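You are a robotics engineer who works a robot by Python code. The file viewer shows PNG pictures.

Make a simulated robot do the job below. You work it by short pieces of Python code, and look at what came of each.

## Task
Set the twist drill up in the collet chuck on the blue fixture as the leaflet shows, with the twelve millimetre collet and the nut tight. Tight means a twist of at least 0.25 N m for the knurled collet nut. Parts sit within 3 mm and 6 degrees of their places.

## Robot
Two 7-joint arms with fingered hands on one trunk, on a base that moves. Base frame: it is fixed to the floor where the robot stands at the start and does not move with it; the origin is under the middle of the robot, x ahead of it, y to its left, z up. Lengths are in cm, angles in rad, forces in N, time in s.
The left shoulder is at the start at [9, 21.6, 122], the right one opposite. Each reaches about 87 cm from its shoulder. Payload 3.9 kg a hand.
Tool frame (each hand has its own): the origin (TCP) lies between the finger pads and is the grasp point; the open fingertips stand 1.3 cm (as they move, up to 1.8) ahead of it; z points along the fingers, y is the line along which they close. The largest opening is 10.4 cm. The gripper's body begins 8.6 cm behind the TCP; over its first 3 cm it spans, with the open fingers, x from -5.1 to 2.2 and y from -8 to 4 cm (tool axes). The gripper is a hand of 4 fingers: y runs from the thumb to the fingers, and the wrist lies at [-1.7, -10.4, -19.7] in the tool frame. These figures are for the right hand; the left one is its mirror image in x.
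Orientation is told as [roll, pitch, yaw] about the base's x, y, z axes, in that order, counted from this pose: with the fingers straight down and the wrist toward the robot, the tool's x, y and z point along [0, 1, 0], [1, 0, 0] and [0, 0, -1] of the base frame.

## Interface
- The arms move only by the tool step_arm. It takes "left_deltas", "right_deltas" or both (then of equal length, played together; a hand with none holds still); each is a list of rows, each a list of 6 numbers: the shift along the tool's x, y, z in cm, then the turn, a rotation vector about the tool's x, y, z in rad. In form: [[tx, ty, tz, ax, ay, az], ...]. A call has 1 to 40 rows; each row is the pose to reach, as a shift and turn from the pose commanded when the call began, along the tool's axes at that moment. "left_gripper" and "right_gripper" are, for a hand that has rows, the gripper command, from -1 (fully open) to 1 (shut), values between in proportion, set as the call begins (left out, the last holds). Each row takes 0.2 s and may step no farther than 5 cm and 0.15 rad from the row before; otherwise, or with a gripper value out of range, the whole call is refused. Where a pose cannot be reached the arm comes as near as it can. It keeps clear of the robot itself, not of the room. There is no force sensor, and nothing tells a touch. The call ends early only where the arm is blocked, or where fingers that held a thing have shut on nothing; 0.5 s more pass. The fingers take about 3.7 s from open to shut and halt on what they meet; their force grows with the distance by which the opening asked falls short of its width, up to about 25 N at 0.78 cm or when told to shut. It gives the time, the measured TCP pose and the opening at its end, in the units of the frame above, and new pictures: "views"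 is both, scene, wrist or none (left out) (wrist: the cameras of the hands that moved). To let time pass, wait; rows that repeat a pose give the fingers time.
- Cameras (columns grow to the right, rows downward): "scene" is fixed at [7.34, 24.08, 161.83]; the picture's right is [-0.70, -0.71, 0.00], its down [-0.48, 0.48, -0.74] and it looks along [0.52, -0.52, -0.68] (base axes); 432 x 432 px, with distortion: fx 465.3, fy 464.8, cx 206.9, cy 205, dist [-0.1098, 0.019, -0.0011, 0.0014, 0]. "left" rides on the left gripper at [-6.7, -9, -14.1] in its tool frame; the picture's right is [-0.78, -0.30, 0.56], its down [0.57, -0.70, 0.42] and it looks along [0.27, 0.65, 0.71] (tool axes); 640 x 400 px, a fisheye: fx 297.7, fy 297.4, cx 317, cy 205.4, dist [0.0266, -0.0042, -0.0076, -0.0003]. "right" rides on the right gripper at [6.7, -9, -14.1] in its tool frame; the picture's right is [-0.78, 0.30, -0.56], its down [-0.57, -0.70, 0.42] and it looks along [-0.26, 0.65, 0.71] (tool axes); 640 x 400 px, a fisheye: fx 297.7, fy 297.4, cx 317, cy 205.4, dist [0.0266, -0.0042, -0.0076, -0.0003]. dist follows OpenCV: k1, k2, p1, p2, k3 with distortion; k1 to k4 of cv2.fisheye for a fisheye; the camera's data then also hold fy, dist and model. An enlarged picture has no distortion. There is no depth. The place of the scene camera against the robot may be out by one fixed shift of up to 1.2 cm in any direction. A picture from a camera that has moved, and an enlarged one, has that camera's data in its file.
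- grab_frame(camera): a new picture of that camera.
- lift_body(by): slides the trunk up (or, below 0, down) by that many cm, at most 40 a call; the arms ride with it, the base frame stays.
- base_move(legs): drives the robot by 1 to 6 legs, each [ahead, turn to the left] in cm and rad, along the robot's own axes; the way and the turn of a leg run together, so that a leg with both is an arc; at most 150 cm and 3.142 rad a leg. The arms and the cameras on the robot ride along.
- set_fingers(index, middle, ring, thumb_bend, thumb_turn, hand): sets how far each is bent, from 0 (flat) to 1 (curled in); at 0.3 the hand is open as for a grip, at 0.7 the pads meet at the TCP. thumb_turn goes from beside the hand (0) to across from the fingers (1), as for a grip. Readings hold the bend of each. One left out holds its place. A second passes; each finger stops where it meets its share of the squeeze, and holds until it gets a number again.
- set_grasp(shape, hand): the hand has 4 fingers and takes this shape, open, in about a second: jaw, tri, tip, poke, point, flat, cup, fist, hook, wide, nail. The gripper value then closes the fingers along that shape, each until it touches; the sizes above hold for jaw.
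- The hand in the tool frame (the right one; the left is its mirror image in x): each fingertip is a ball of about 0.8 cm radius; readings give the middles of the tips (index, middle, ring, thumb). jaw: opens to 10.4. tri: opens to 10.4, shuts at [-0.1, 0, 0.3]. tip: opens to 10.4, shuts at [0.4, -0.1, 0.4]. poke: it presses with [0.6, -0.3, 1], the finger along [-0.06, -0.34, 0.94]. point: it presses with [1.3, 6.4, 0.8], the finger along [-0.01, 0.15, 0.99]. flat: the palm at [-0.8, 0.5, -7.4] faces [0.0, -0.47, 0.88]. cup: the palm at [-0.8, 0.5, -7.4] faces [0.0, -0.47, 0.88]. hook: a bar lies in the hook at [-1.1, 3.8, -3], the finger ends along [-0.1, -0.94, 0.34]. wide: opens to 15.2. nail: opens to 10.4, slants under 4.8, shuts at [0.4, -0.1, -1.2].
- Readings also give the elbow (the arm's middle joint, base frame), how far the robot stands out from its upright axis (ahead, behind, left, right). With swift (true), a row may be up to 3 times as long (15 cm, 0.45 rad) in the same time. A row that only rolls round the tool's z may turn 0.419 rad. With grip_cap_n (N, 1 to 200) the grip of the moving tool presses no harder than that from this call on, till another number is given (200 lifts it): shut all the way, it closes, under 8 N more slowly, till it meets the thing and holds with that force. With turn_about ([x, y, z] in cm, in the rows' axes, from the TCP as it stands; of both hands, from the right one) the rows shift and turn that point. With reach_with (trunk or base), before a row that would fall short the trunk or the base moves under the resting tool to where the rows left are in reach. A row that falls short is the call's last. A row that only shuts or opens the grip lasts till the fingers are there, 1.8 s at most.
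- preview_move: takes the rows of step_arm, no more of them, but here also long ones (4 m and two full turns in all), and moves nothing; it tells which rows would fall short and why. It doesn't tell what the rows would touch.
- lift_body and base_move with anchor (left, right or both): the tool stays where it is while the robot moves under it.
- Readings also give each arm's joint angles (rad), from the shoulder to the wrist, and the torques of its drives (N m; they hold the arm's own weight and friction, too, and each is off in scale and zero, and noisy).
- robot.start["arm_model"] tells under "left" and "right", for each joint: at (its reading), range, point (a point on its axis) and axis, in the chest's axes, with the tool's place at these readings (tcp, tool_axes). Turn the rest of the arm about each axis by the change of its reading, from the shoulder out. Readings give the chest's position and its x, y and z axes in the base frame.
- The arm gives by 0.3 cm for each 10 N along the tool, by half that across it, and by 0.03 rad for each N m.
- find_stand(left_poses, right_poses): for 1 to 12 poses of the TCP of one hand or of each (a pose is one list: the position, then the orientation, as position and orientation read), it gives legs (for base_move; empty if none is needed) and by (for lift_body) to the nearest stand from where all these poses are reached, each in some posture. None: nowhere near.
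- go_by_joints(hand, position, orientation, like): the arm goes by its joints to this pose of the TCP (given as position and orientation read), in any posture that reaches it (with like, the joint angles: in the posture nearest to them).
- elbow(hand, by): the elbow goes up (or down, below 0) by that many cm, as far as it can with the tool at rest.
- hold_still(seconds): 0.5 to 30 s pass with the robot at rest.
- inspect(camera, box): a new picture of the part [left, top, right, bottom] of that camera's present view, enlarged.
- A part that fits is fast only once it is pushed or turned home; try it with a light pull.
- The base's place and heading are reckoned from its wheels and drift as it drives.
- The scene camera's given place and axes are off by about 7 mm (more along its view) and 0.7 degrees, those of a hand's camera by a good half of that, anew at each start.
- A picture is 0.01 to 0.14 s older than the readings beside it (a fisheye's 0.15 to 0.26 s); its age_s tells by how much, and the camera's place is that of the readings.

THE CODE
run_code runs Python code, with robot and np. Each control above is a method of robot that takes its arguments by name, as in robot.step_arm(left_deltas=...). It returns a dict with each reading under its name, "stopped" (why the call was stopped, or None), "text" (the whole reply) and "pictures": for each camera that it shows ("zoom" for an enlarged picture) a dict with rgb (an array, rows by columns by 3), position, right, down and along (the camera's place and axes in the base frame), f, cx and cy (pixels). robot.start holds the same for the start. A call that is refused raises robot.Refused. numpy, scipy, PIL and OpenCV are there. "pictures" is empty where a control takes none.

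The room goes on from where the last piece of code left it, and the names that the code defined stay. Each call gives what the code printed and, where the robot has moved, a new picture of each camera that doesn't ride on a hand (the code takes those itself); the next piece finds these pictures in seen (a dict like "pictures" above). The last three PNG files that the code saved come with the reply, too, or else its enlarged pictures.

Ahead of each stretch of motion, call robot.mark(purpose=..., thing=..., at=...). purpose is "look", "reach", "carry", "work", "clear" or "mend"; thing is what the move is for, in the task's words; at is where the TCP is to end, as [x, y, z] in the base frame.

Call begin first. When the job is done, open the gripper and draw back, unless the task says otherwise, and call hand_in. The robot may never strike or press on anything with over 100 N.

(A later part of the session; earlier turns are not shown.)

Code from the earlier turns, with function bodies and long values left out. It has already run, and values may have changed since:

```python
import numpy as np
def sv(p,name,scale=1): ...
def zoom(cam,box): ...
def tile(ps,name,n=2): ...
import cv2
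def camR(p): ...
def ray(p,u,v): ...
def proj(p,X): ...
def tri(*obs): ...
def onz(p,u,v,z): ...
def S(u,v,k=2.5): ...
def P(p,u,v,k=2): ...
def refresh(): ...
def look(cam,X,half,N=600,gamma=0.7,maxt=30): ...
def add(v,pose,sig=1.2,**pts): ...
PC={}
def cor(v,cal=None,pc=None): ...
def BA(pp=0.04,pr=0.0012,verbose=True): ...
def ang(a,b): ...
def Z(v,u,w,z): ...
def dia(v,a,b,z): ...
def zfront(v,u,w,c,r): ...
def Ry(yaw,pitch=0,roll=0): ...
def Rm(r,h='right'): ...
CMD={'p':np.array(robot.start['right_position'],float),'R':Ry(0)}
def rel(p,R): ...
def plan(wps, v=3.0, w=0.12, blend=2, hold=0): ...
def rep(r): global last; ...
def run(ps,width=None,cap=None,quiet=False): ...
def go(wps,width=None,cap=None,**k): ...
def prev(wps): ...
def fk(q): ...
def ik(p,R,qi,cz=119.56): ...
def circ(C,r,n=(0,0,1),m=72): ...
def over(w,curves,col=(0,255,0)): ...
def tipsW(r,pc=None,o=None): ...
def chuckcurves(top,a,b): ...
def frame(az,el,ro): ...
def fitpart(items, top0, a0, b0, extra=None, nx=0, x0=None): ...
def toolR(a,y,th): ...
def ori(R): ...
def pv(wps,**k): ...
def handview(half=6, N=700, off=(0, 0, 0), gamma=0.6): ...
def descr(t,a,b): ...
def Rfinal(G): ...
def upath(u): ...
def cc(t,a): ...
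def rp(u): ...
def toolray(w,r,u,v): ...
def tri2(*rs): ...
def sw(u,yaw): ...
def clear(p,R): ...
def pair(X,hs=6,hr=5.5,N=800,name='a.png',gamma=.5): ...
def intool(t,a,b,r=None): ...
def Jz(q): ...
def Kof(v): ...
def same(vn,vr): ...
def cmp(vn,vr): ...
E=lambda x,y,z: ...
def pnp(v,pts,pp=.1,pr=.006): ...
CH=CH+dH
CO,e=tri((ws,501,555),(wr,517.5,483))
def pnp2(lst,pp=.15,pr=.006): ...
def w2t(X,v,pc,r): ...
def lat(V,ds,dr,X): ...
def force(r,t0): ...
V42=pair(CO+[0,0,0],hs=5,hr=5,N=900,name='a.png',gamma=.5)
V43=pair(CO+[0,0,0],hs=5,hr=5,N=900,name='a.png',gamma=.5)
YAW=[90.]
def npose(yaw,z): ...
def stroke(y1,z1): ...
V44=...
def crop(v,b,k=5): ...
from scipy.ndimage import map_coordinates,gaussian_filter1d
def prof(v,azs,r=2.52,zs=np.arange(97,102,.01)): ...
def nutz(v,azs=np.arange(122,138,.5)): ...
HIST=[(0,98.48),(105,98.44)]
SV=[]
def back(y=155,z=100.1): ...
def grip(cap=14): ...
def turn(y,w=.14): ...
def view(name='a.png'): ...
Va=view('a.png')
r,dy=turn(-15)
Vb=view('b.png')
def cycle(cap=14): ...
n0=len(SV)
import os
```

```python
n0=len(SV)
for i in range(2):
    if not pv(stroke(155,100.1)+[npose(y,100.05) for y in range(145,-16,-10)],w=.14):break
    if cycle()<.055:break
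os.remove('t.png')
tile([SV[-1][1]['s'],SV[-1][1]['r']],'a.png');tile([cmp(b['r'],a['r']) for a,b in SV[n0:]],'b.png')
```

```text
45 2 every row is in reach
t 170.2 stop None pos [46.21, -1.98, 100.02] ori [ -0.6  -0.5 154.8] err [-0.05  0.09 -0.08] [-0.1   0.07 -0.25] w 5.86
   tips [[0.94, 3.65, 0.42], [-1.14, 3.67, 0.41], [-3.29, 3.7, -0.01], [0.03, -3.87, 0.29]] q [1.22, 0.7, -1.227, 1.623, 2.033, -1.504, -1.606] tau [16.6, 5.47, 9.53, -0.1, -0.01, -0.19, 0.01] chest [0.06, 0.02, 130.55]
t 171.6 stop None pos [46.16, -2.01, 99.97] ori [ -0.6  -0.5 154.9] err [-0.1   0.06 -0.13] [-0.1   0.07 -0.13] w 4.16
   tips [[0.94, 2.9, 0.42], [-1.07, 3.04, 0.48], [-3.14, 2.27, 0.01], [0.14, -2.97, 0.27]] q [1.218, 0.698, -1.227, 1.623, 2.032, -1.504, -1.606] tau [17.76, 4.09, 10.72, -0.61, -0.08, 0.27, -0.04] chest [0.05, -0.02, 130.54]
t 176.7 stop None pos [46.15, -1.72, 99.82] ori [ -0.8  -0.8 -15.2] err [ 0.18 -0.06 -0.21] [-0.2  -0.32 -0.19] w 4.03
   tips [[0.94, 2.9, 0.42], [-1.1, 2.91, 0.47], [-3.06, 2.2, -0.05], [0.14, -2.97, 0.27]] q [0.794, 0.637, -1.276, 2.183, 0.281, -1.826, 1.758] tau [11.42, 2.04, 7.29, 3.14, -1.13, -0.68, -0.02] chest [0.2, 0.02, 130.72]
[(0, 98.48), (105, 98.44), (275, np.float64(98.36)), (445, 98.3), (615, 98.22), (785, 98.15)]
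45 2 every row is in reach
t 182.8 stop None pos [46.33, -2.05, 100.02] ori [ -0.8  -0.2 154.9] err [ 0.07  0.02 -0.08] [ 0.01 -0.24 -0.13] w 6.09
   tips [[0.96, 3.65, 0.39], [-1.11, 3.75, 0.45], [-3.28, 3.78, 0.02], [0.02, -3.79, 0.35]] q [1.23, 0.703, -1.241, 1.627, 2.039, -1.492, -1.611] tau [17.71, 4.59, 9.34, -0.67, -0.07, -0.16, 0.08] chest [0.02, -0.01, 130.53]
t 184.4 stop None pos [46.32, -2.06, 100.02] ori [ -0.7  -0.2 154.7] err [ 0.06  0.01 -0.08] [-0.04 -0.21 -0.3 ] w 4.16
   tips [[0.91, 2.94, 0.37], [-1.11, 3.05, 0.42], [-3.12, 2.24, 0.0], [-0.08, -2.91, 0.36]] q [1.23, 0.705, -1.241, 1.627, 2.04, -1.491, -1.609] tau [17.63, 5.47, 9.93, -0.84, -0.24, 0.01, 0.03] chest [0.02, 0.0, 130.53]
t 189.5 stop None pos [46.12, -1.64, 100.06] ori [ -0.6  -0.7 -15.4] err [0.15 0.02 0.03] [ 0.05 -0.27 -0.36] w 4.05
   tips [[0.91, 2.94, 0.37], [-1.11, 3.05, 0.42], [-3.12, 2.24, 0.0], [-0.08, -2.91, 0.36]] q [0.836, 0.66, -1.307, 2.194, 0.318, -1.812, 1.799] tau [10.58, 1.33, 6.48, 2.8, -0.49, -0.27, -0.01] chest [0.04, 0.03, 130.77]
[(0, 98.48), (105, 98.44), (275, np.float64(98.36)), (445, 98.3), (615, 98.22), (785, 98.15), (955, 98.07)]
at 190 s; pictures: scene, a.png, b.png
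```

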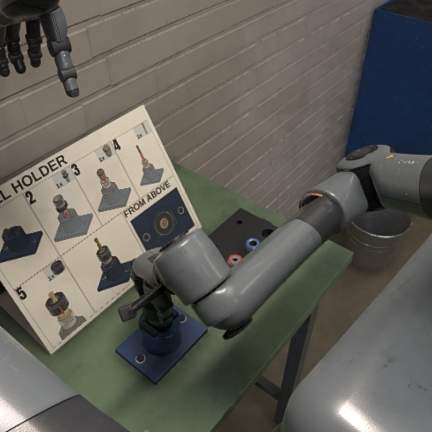

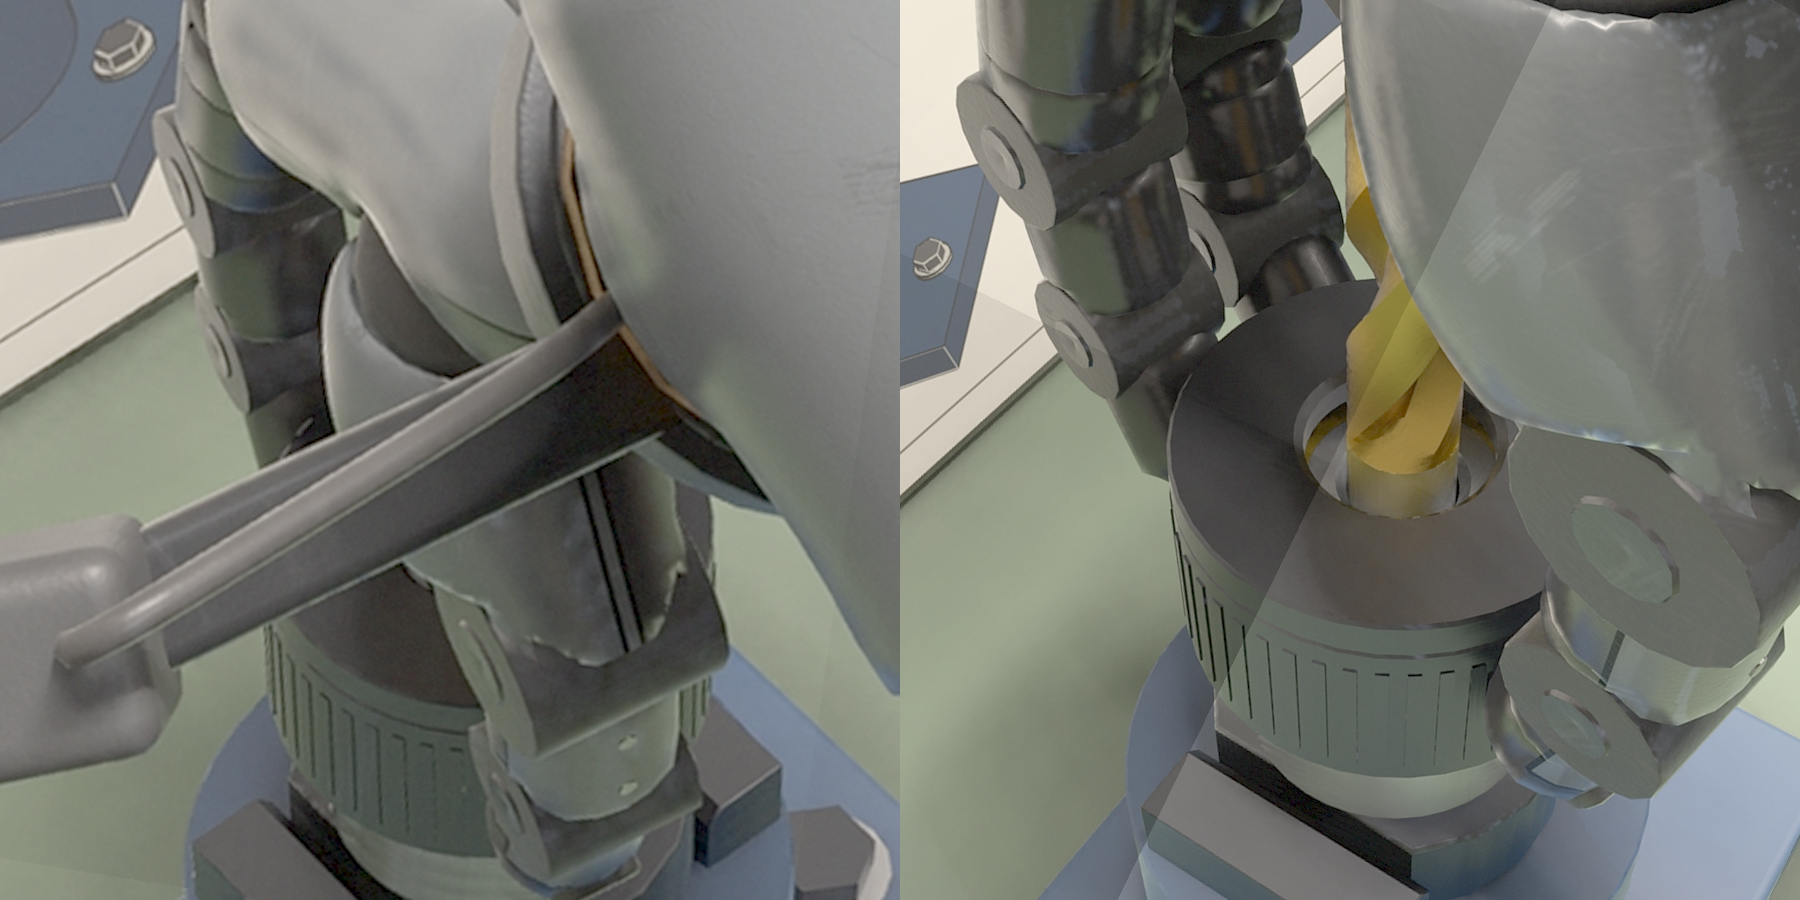

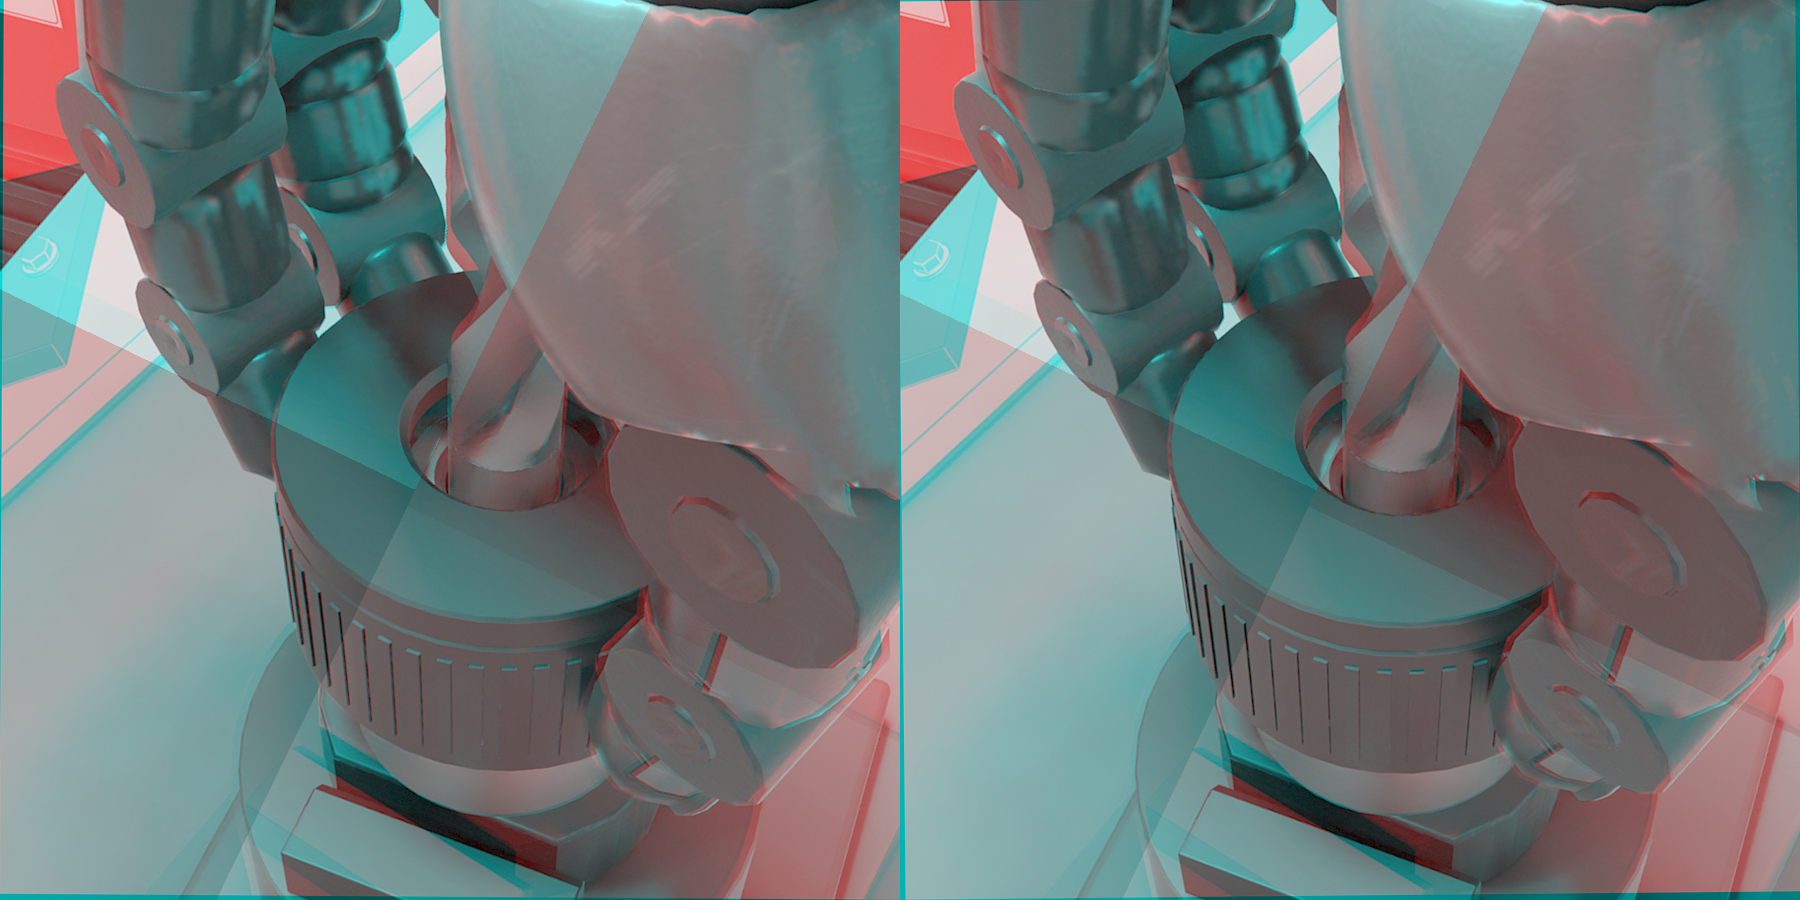

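```python
n0=len(SV)
if pv(stroke(155,100.1)+[npose(y,100.05) for y in range(145,-16,-10)],w=.14):cycle()
os.remove('t.png')
tile([SV[-1][1]['s'],SV[-1][1]['r']],'a.png');tile([cmp(SV[-1][1]['r'],SV[-1][0]['r']),cmp(SV[-1][1]['s'],SV[-2][1]['s'])],'b.png')
```

```text
45 2 every row is in reach
t 195.6 stop None pos [46.14, -2.23, 100.14] ori [ -0.7  -0.3 154.6] err [-0.12 -0.16  0.04] [ 0.01 -0.11 -0.36] w 5.82
   tips [[1.0, 3.75, 0.46], [-1.07, 3.7, 0.41], [-3.37, 3.68, 0.02], [0.03, -3.82, 0.28]] q [1.274, 0.716, -1.295, 1.625, 2.084, -1.459, -1.628] tau [16.91, 4.83, 9.34, -0.76, -0.06, -0.04, 0.1] chest [-0.04, -0.04, 130.66]
t 197.1 stop None pos [46.14, -2.25, 100.1] ori [ -0.7  -0.5 154.6] err [-0.12 -0.18  0.  ] [ 0.01  0.02 -0.42] w 4.12
   tips [[0.89, 2.89, 0.47], [-1.09, 2.98, 0.44], [-3.07, 2.27, 0.01], [-0.01, -3.02, 0.28]] q [1.272, 0.717, -1.295, 1.625, 2.084, -1.457, -1.627] tau [17.65, 5.45, 10.2, -0.7, -0.09, 0.06, -0.01] chest [-0.03, -0.02, 130.66]
t 202.2 stop None pos [46.02, -1.57, 99.94] ori [ -0.6  -0.9 -15.1] err [ 0.05  0.09 -0.09] [-0.01 -0.49 -0.13] w 4.03
   tips [[0.89, 2.89, 0.47], [-1.06, 2.94, 0.51], [-3.07, 2.27, 0.01], [0.14, -2.86, 0.25]] q [0.883, 0.679, -1.344, 2.201, 0.351, -1.796, 1.838] tau [11.44, 2.05, 7.43, 2.89, -0.88, -0.43, 0.04] chest [0.15, 0.12, 130.57]
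[(0, 98.48), (105, 98.44), (275, np.float64(98.36)), (445, 98.3), (615, 98.22), (785, 98.15), (955, 98.07), (1125, 98.01)]
at 202 s; pictures: scene, a.png, b.png
```

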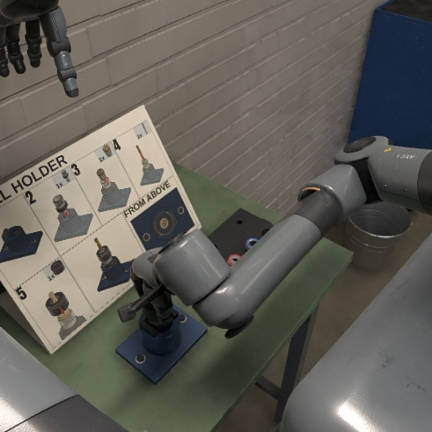

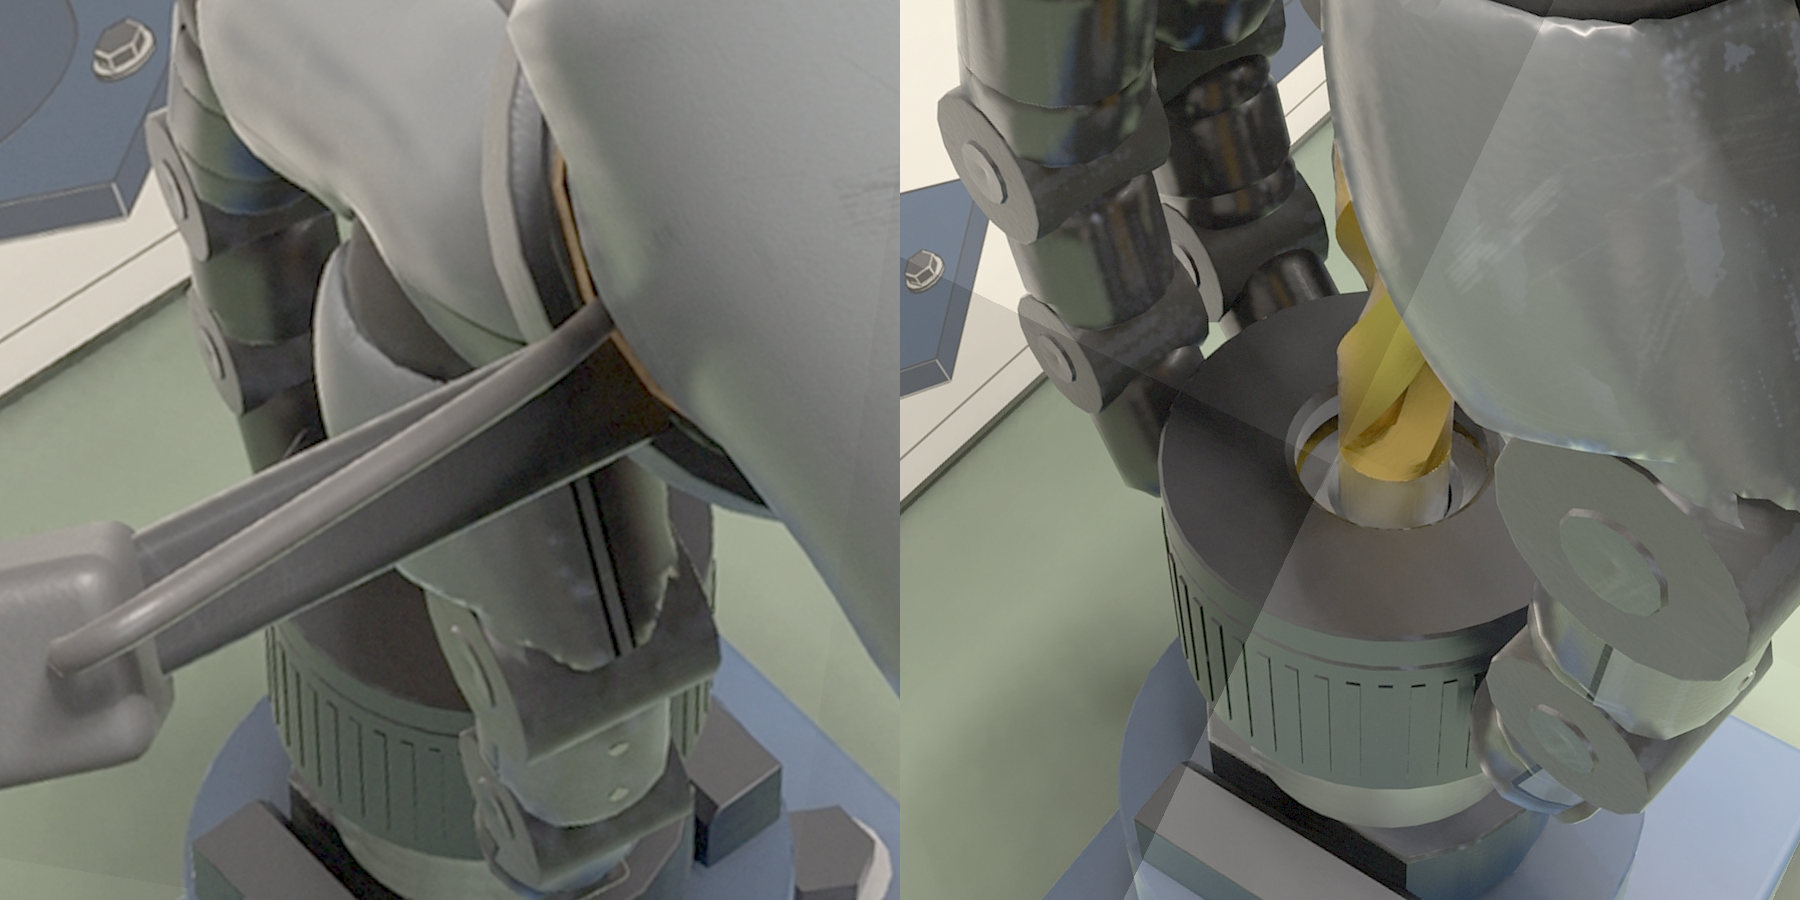

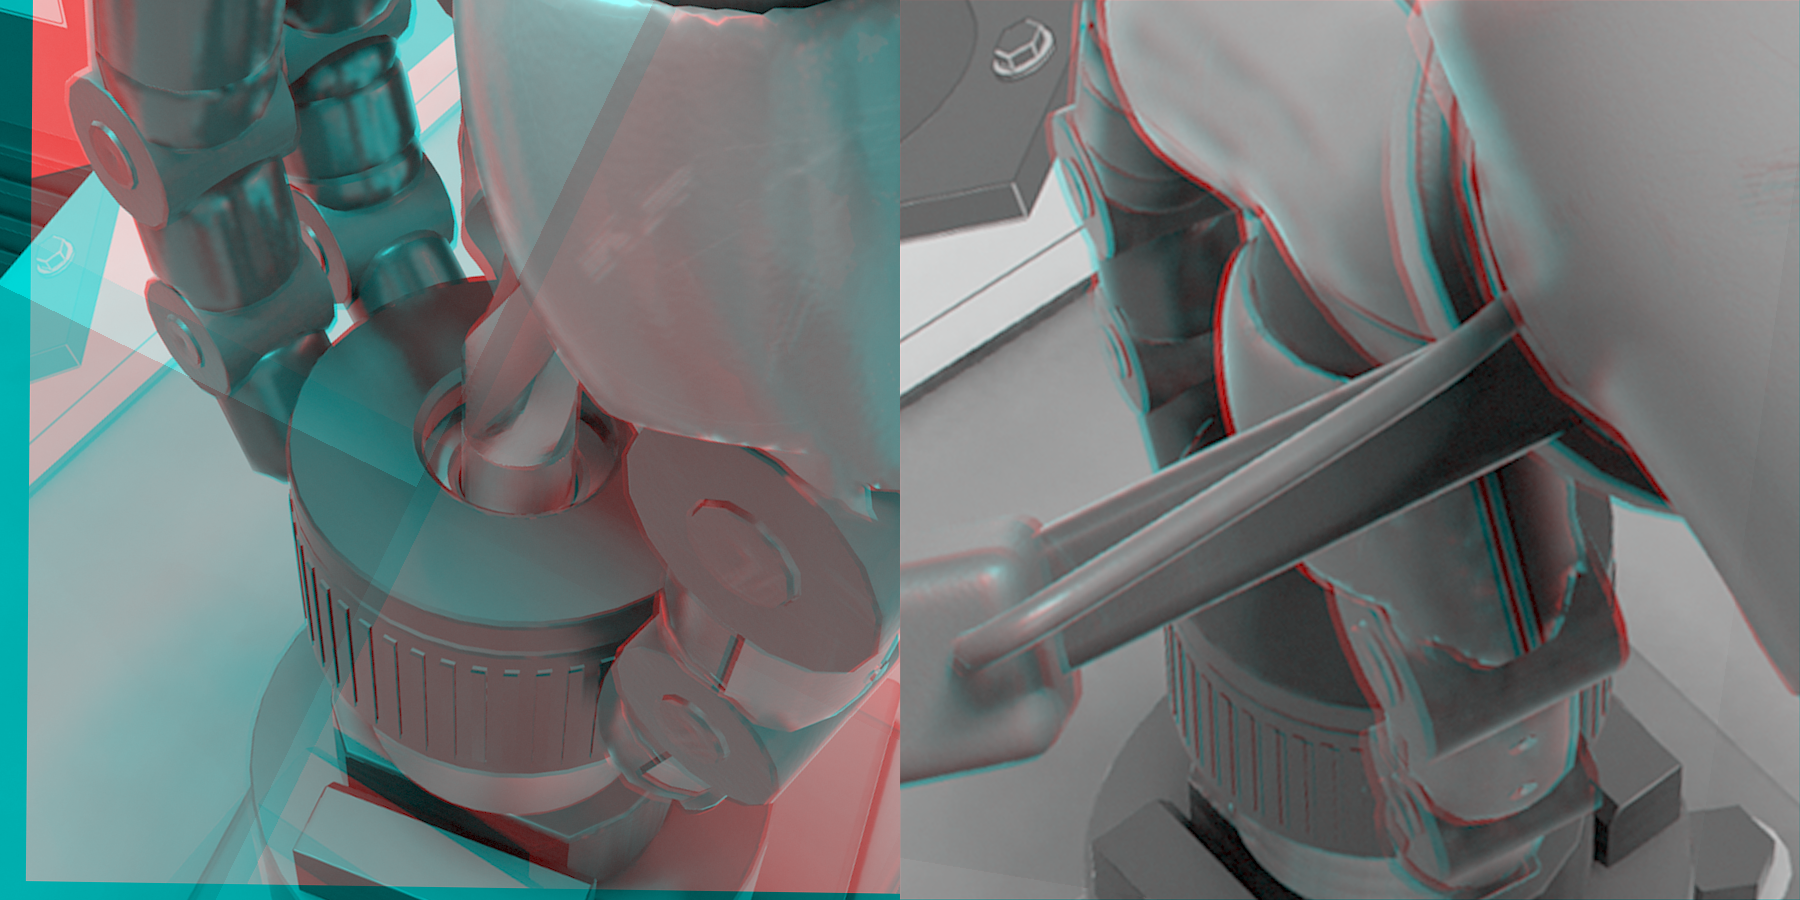

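```python
import inspect as _i
TQ=[]
def cycle2(cap=14,y1=-15):
    rb=back();rg=grip(cap);Va=view('t.png')
    r,dy=turn(y1);Vb=view('t.png');SV.append((Va,Vb));TQ.append((rb,rg,r))
    HIST.append((HIST[-1][0]+dy,float(nutz(Vb['s']))));print(HIST)
    for x in (rb,rg,r):print(np.round(x['right_joint torques'],2),x['right_orientation'],x['right_width'])
    return HIST[-2][1]-HIST[-1][1]
print(np.round(last['right_joint torques'],2),last['right_orientation'],last['right_width'],last['right_joint angles'])
if pv(stroke(155,100.1)+[npose(y,100.05) for y in range(145,-16,-10)],w=.14):
    cycle2()
    os.remove('t.png')
    tile([SV[-1][1]['s'],SV[-1][1]['r']],'a.png')
    sv(cmp(SV[-1][1]['r'],SV[-1][0]['r']),'b.png')
```

```text
[11.44  2.05  7.43  2.89 -0.88 -0.43  0.04] [-0.01, -0.016, -0.264] 4.03 [0.883, 0.679, -1.344, 2.201, 0.351, -1.796, 1.838]
45 2 every row is in reach
t 208.2 stop None pos [46.22, -2.12, 100.16] ori [ -0.7  -0.1 154.9] err [-0.04 -0.05  0.06] [-0.14 -0.29 -0.07] w 5.89
   tips [[0.98, 3.74, 0.36], [-1.11, 3.74, 0.34], [-3.26, 3.69, 0.02], [0.06, -3.9, 0.19]] q [1.307, 0.719, -1.333, 1.623, 2.11, -1.435, -1.642] tau [17.17, 4.86, 9.35, -1.18, -0.08, -0.15, 0.08] chest [-0.02, 0.07, 130.54]
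t 209.7 stop None pos [46.19, -2.12, 100.14] ori [ -0.6  -0.2 154.8] err [-0.07 -0.05  0.04] [-0.14 -0.17 -0.25] w 4.12
   tips [[0.9, 2.89, 0.32], [-1.12, 3.02, 0.52], [-3.2, 2.42, -0.07], [-0.01, -2.87, 0.28]] q [1.307, 0.719, -1.333, 1.623, 2.11, -1.435, -1.639] tau [17.82, 6.01, 10.01, -1.13, -0.23, -0.15, 0.01] chest [-0.03, 0.08, 130.54]
t 214.9 stop None pos [46.05, -1.73, 100.1] ori [ -0.5  -0.7 -15.3] err [ 0.08 -0.07  0.07] [ 0.09 -0.34 -0.3 ] w 4.01
   tips [[0.9, 2.89, 0.32], [-1.12, 3.02, 0.52], [-3.1, 2.23, -0.02], [-0.01, -2.87, 0.28]] q [0.939, 0.703, -1.386, 2.211, 0.394, -1.775, 1.888] tau [12.36, 1.21, 7.73, 3.1, -1.0, 0.05, 0.08] chest [0.13, -0.09, 130.62]
[(0, 98.48), (105, 98.44), (275, np.float64(98.36)), (445, 98.3), (615, 98.22), (785, 98.15), (955, 98.07), (1125, 98.01), (1295, 97.94)]
[17.17  4.86  9.35 -1.18 -0.08 -0.15  0.08] [-0.012, -0.002, 2.704] 5.89
[17.82  6.01 10.01 -1.13 -0.23 -0.15  0.01] [-0.011, -0.004, 2.701] 4.12
[12.36  1.21  7.73  3.1  -1.    0.05  0.08] [-0.009, -0.013, -0.267] 4.01
at 215 s; pictures: scene, a.png, b.png
```

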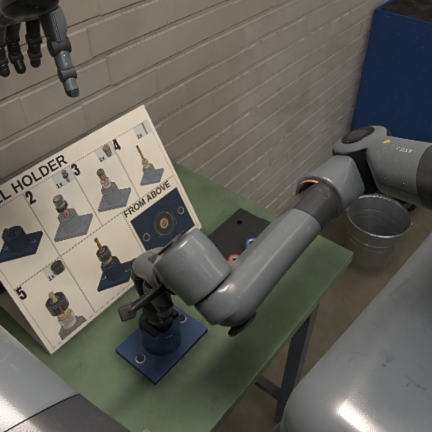

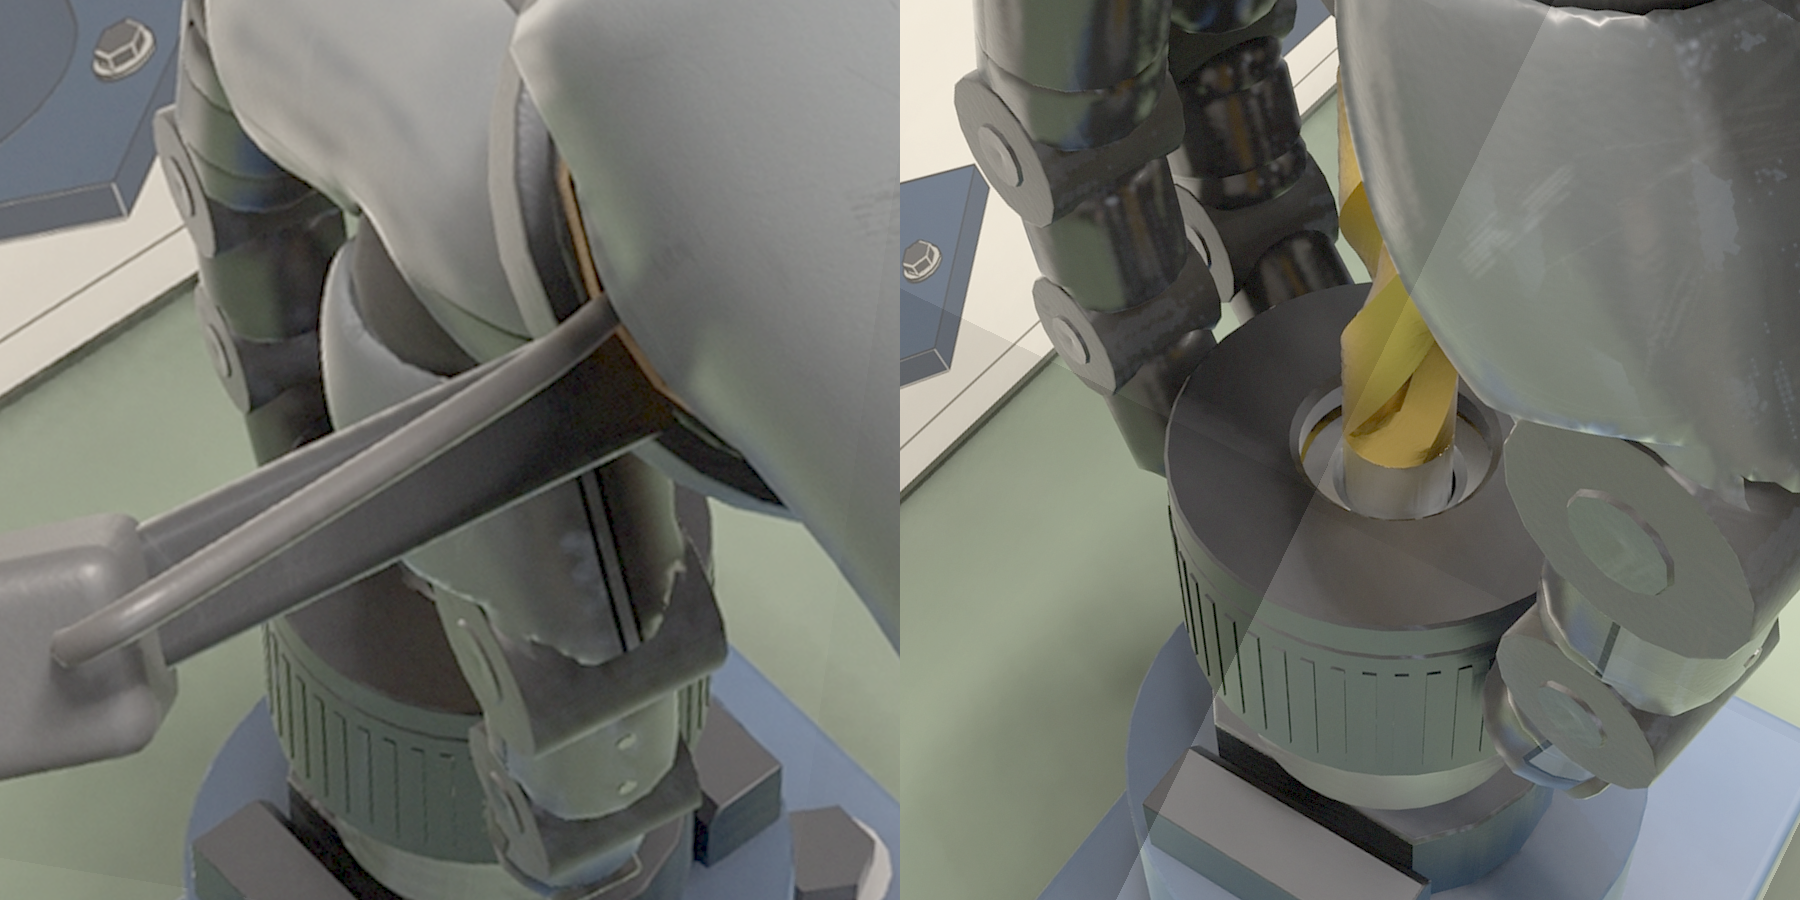

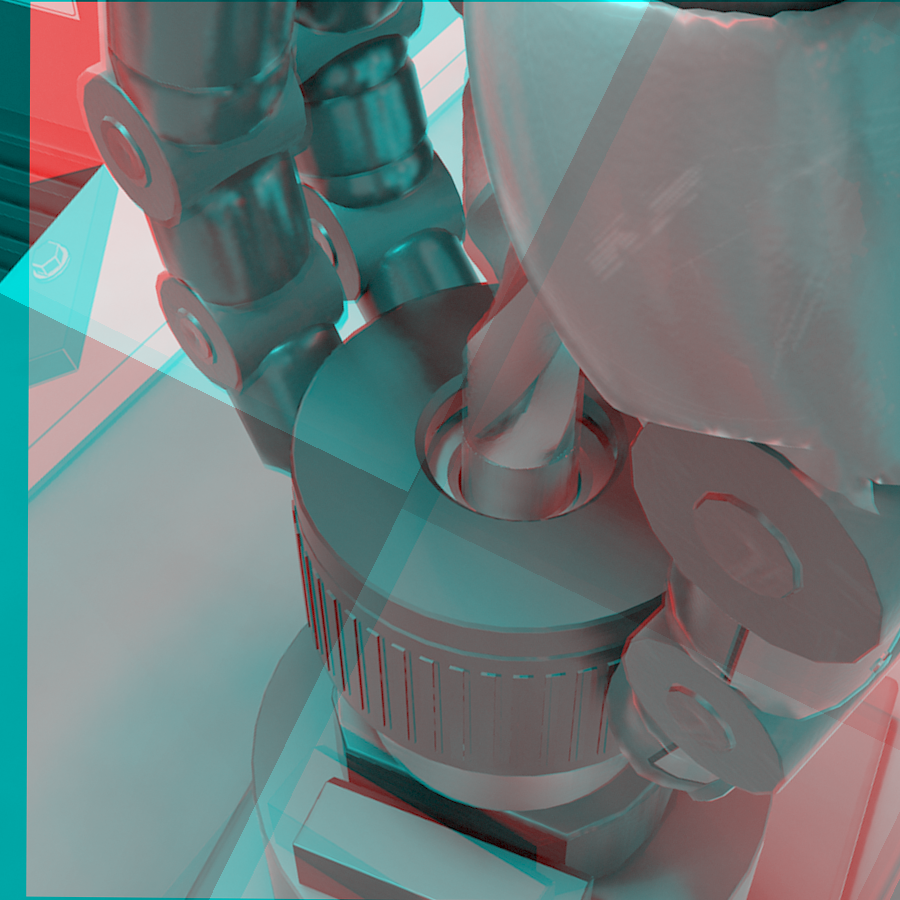

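```python
if pv(stroke(155,100.1)+[npose(y,100.05) for y in range(145,-16,-10)],w=.14):
    cycle2()
    os.remove('t.png')
    tile([SV[-1][1]['s'],SV[-1][1]['r']],'a.png')
    sv(cmp(SV[-1][1]['r'],SV[-1][0]['r']),'b.png')
```

```text
45 2 every row is in reach
t 221.0 stop None pos [46.02, -1.98, 100.16] ori [ -0.6  -0.3 154.8] err [-0.24  0.09  0.06] [-0.09 -0.06 -0.19] w 6.09
   tips [[0.95, 3.79, 0.41], [-1.13, 3.79, 0.35], [-3.26, 3.67, -0.02], [-0.15, -3.88, 0.3]] q [1.326, 0.721, -1.36, 1.618, 2.133, -1.421, -1.653] tau [17.26, 4.66, 9.15, -1.09, 0.01, -0.06, 0.1] chest [0.0, 0.01, 130.73]
t 222.5 stop None pos [46.05, -2.0, 100.14] ori [ -0.6  -0.3 154.7] err [-0.21  0.07  0.04] [-0.15 -0.04 -0.3 ] w 4.14
   tips [[0.89, 2.95, 0.34], [-1.12, 2.87, 0.47], [-3.05, 2.35, -0.02], [0.05, -2.95, 0.35]] q [1.326, 0.721, -1.36, 1.618, 2.133, -1.421, -1.653] tau [17.54, 5.1, 9.67, -1.35, 0.01, -0.03, 0.03] chest [0.02, -0.0, 130.73]
t 227.6 stop None pos [46.05, -1.57, 99.9] ori [ -0.3  -0.7 -14.8] err [ 0.08  0.09 -0.13] [ 0.33 -0.34  0.22] w 4.11
   tips [[0.89, 2.95, 0.34], [-1.14, 3.01, 0.38], [-3.07, 2.18, 0.06], [-0.15, -2.86, 0.32]] q [1.002, 0.73, -1.436, 2.222, 0.436, -1.738, 1.932] tau [11.86, 1.96, 6.98, 2.55, -0.42, -0.11, 0.03] chest [0.14, 0.08, 130.59]
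[(0, 98.48), (105, 98.44), (275, np.float64(98.36)), (445, 98.3), (615, 98.22), (785, 98.15), (955, 98.07), (1125, 98.01), (1295, 97.94), (1465, 97.86)]
[17.26  4.66  9.15 -1.09  0.01 -0.06  0.1 ] [-0.011, -0.006, 2.702] 6.09
[17.54  5.1   9.67 -1.35  0.01 -0.03  0.03] [-0.01, -0.006, 2.7] 4.14
[11.86  1.96  6.98  2.55 -0.42 -0.11  0.03] [-0.005, -0.012, -0.258] 4.11
at 228 s; pictures: scene, a.png, b.png
```

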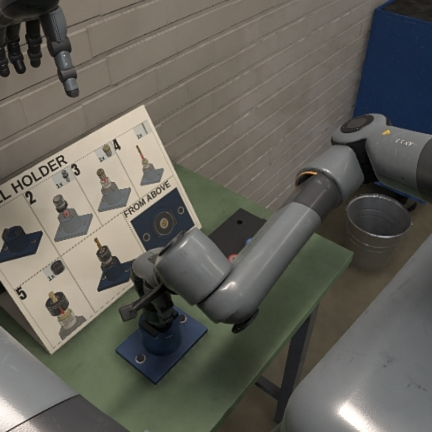

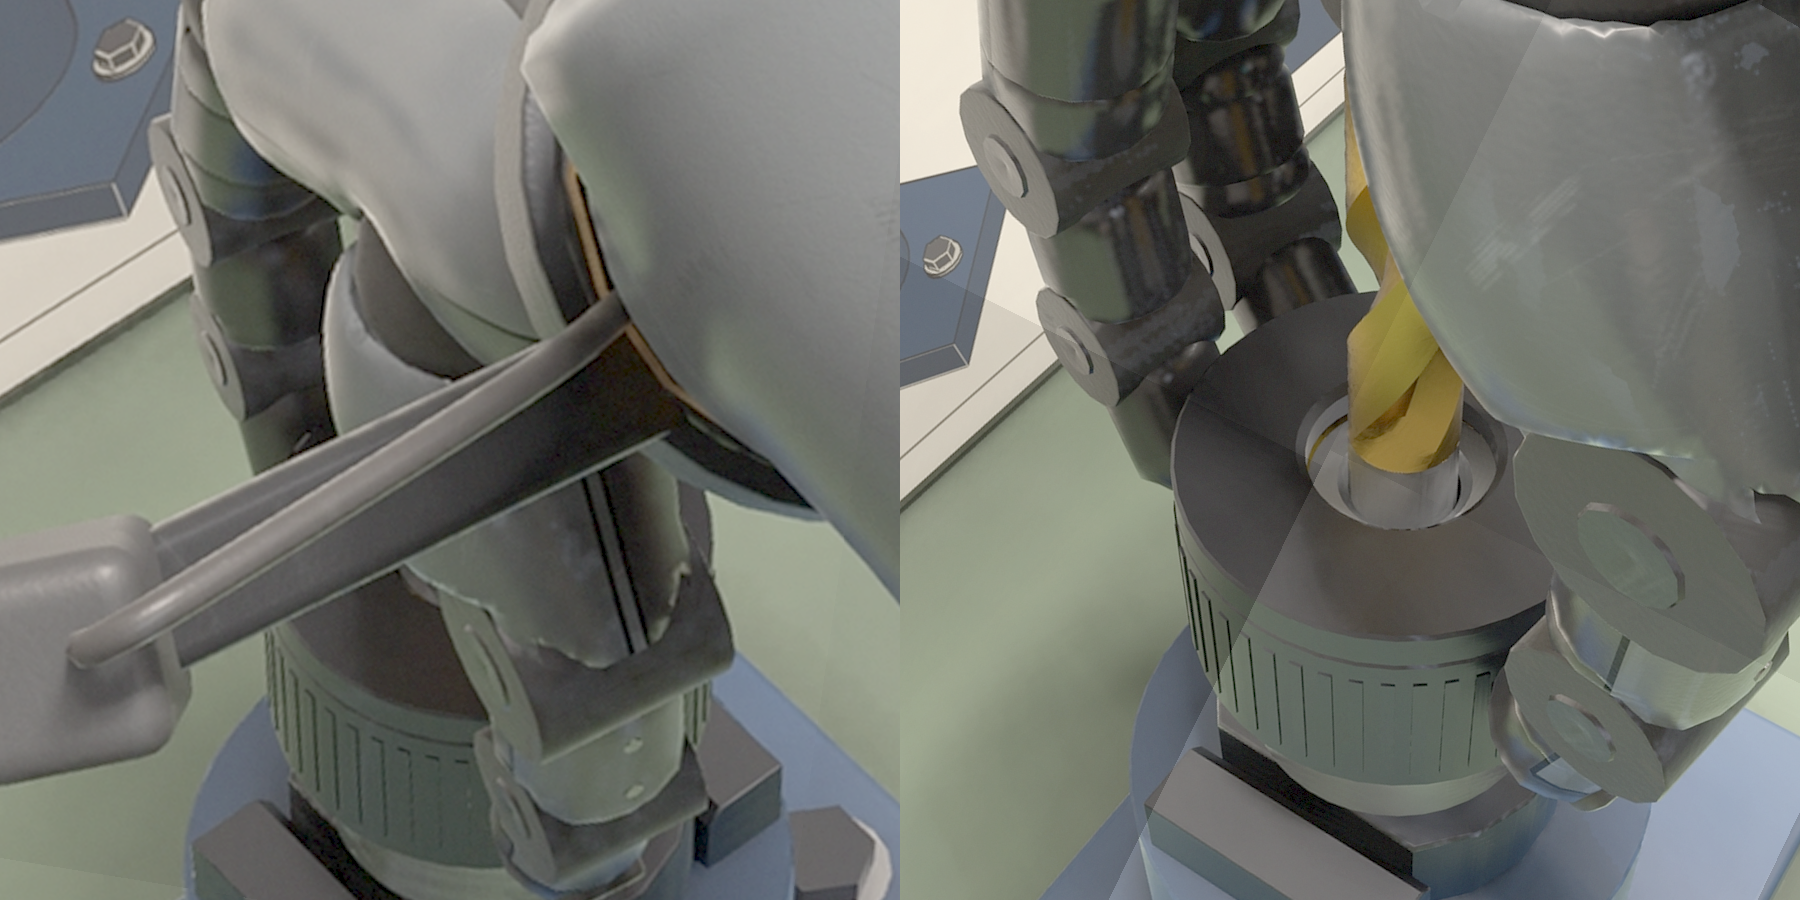

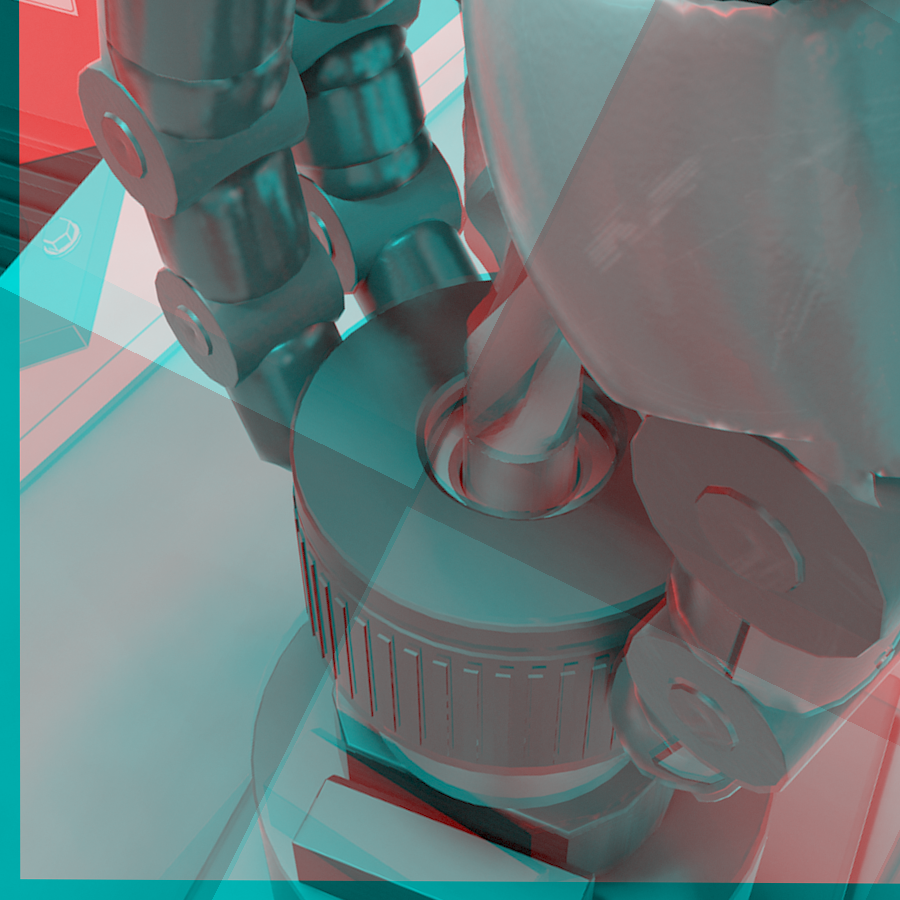

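```python
if pv(stroke(155,100.1)+[npose(y,100.05) for y in range(145,-16,-10)],w=.14):
    cycle2()
    os.remove('t.png')
    tile([SV[-1][1]['s'],SV[-1][1]['r']],'a.png')
    sv(cmp(SV[-1][1]['r'],SV[-1][0]['r']),'b.png')
```

```text
45 2 every row is in reach
t 233.9 stop None pos [46.24, -2.01, 99.95] ori [ -0.6  -0.5 154.9] err [-0.02  0.06 -0.15] [-0.1   0.07 -0.13] w 5.84
   tips [[0.97, 3.7, 0.41], [-1.14, 3.76, 0.36], [-3.33, 3.7, 0.07], [-0.01, -3.82, 0.27]] q [1.367, 0.717, -1.407, 1.604, 2.171, -1.398, -1.676] tau [16.95, 5.77, 9.38, -1.17, -0.04, -0.08, 0.08] chest [0.1, 0.08, 130.56]
t 235.3 stop None pos [46.19, -2.02, 99.95] ori [ -0.5  -0.5 154.8] err [-0.07  0.05 -0.15] [-0.15  0.09 -0.25] w 4.19
   tips [[0.9, 2.82, 0.37], [-1.12, 2.96, 0.4], [-3.19, 2.36, 0.06], [0.03, -2.98, 0.28]] q [1.367, 0.719, -1.407, 1.604, 2.173, -1.398, -1.674] tau [17.44, 5.68, 10.02, -2.05, -0.21, -0.14, -0.02] chest [-0.02, -0.01, 130.58]
t 240.6 stop None pos [46.13, -1.14, 100.16] ori [  0.1  -0.6 -14.3] err [0.16 0.52 0.13] [ 0.67 -0.37  0.68] w 4.03
   tips [[0.95, 2.66, 0.42], [-1.1, 3.25, 0.4], [-3.11, 2.16, -0.09], [-0.17, -2.75, 0.17]] q [1.063, 0.744, -1.478, 2.225, 0.475, -1.705, 1.972] tau [10.46, 5.71, 6.06, 0.57, -0.06, -2.27, 0.04] chest [0.1, 0.26, 130.61]
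[(0, 98.48), (105, 98.44), (275, np.float64(98.36)), (445, 98.3), (615, 98.22), (785, 98.15), (955, 98.07), (1125, 98.01), (1295, 97.94), (1465, 97.86), (1635, 97.98)]
[16.95  5.77  9.38 -1.17 -0.04 -0.08  0.08] [-0.01, -0.008, 2.703] 5.84
[17.44  5.68 10.02 -2.05 -0.21 -0.14 -0.02] [-0.009, -0.008, 2.701] 4.19
[10.46  5.71  6.06  0.57 -0.06 -2.27  0.04] [0.001, -0.011, -0.25] 4.03
at 241 s; pictures: scene, a.png, b.png
```

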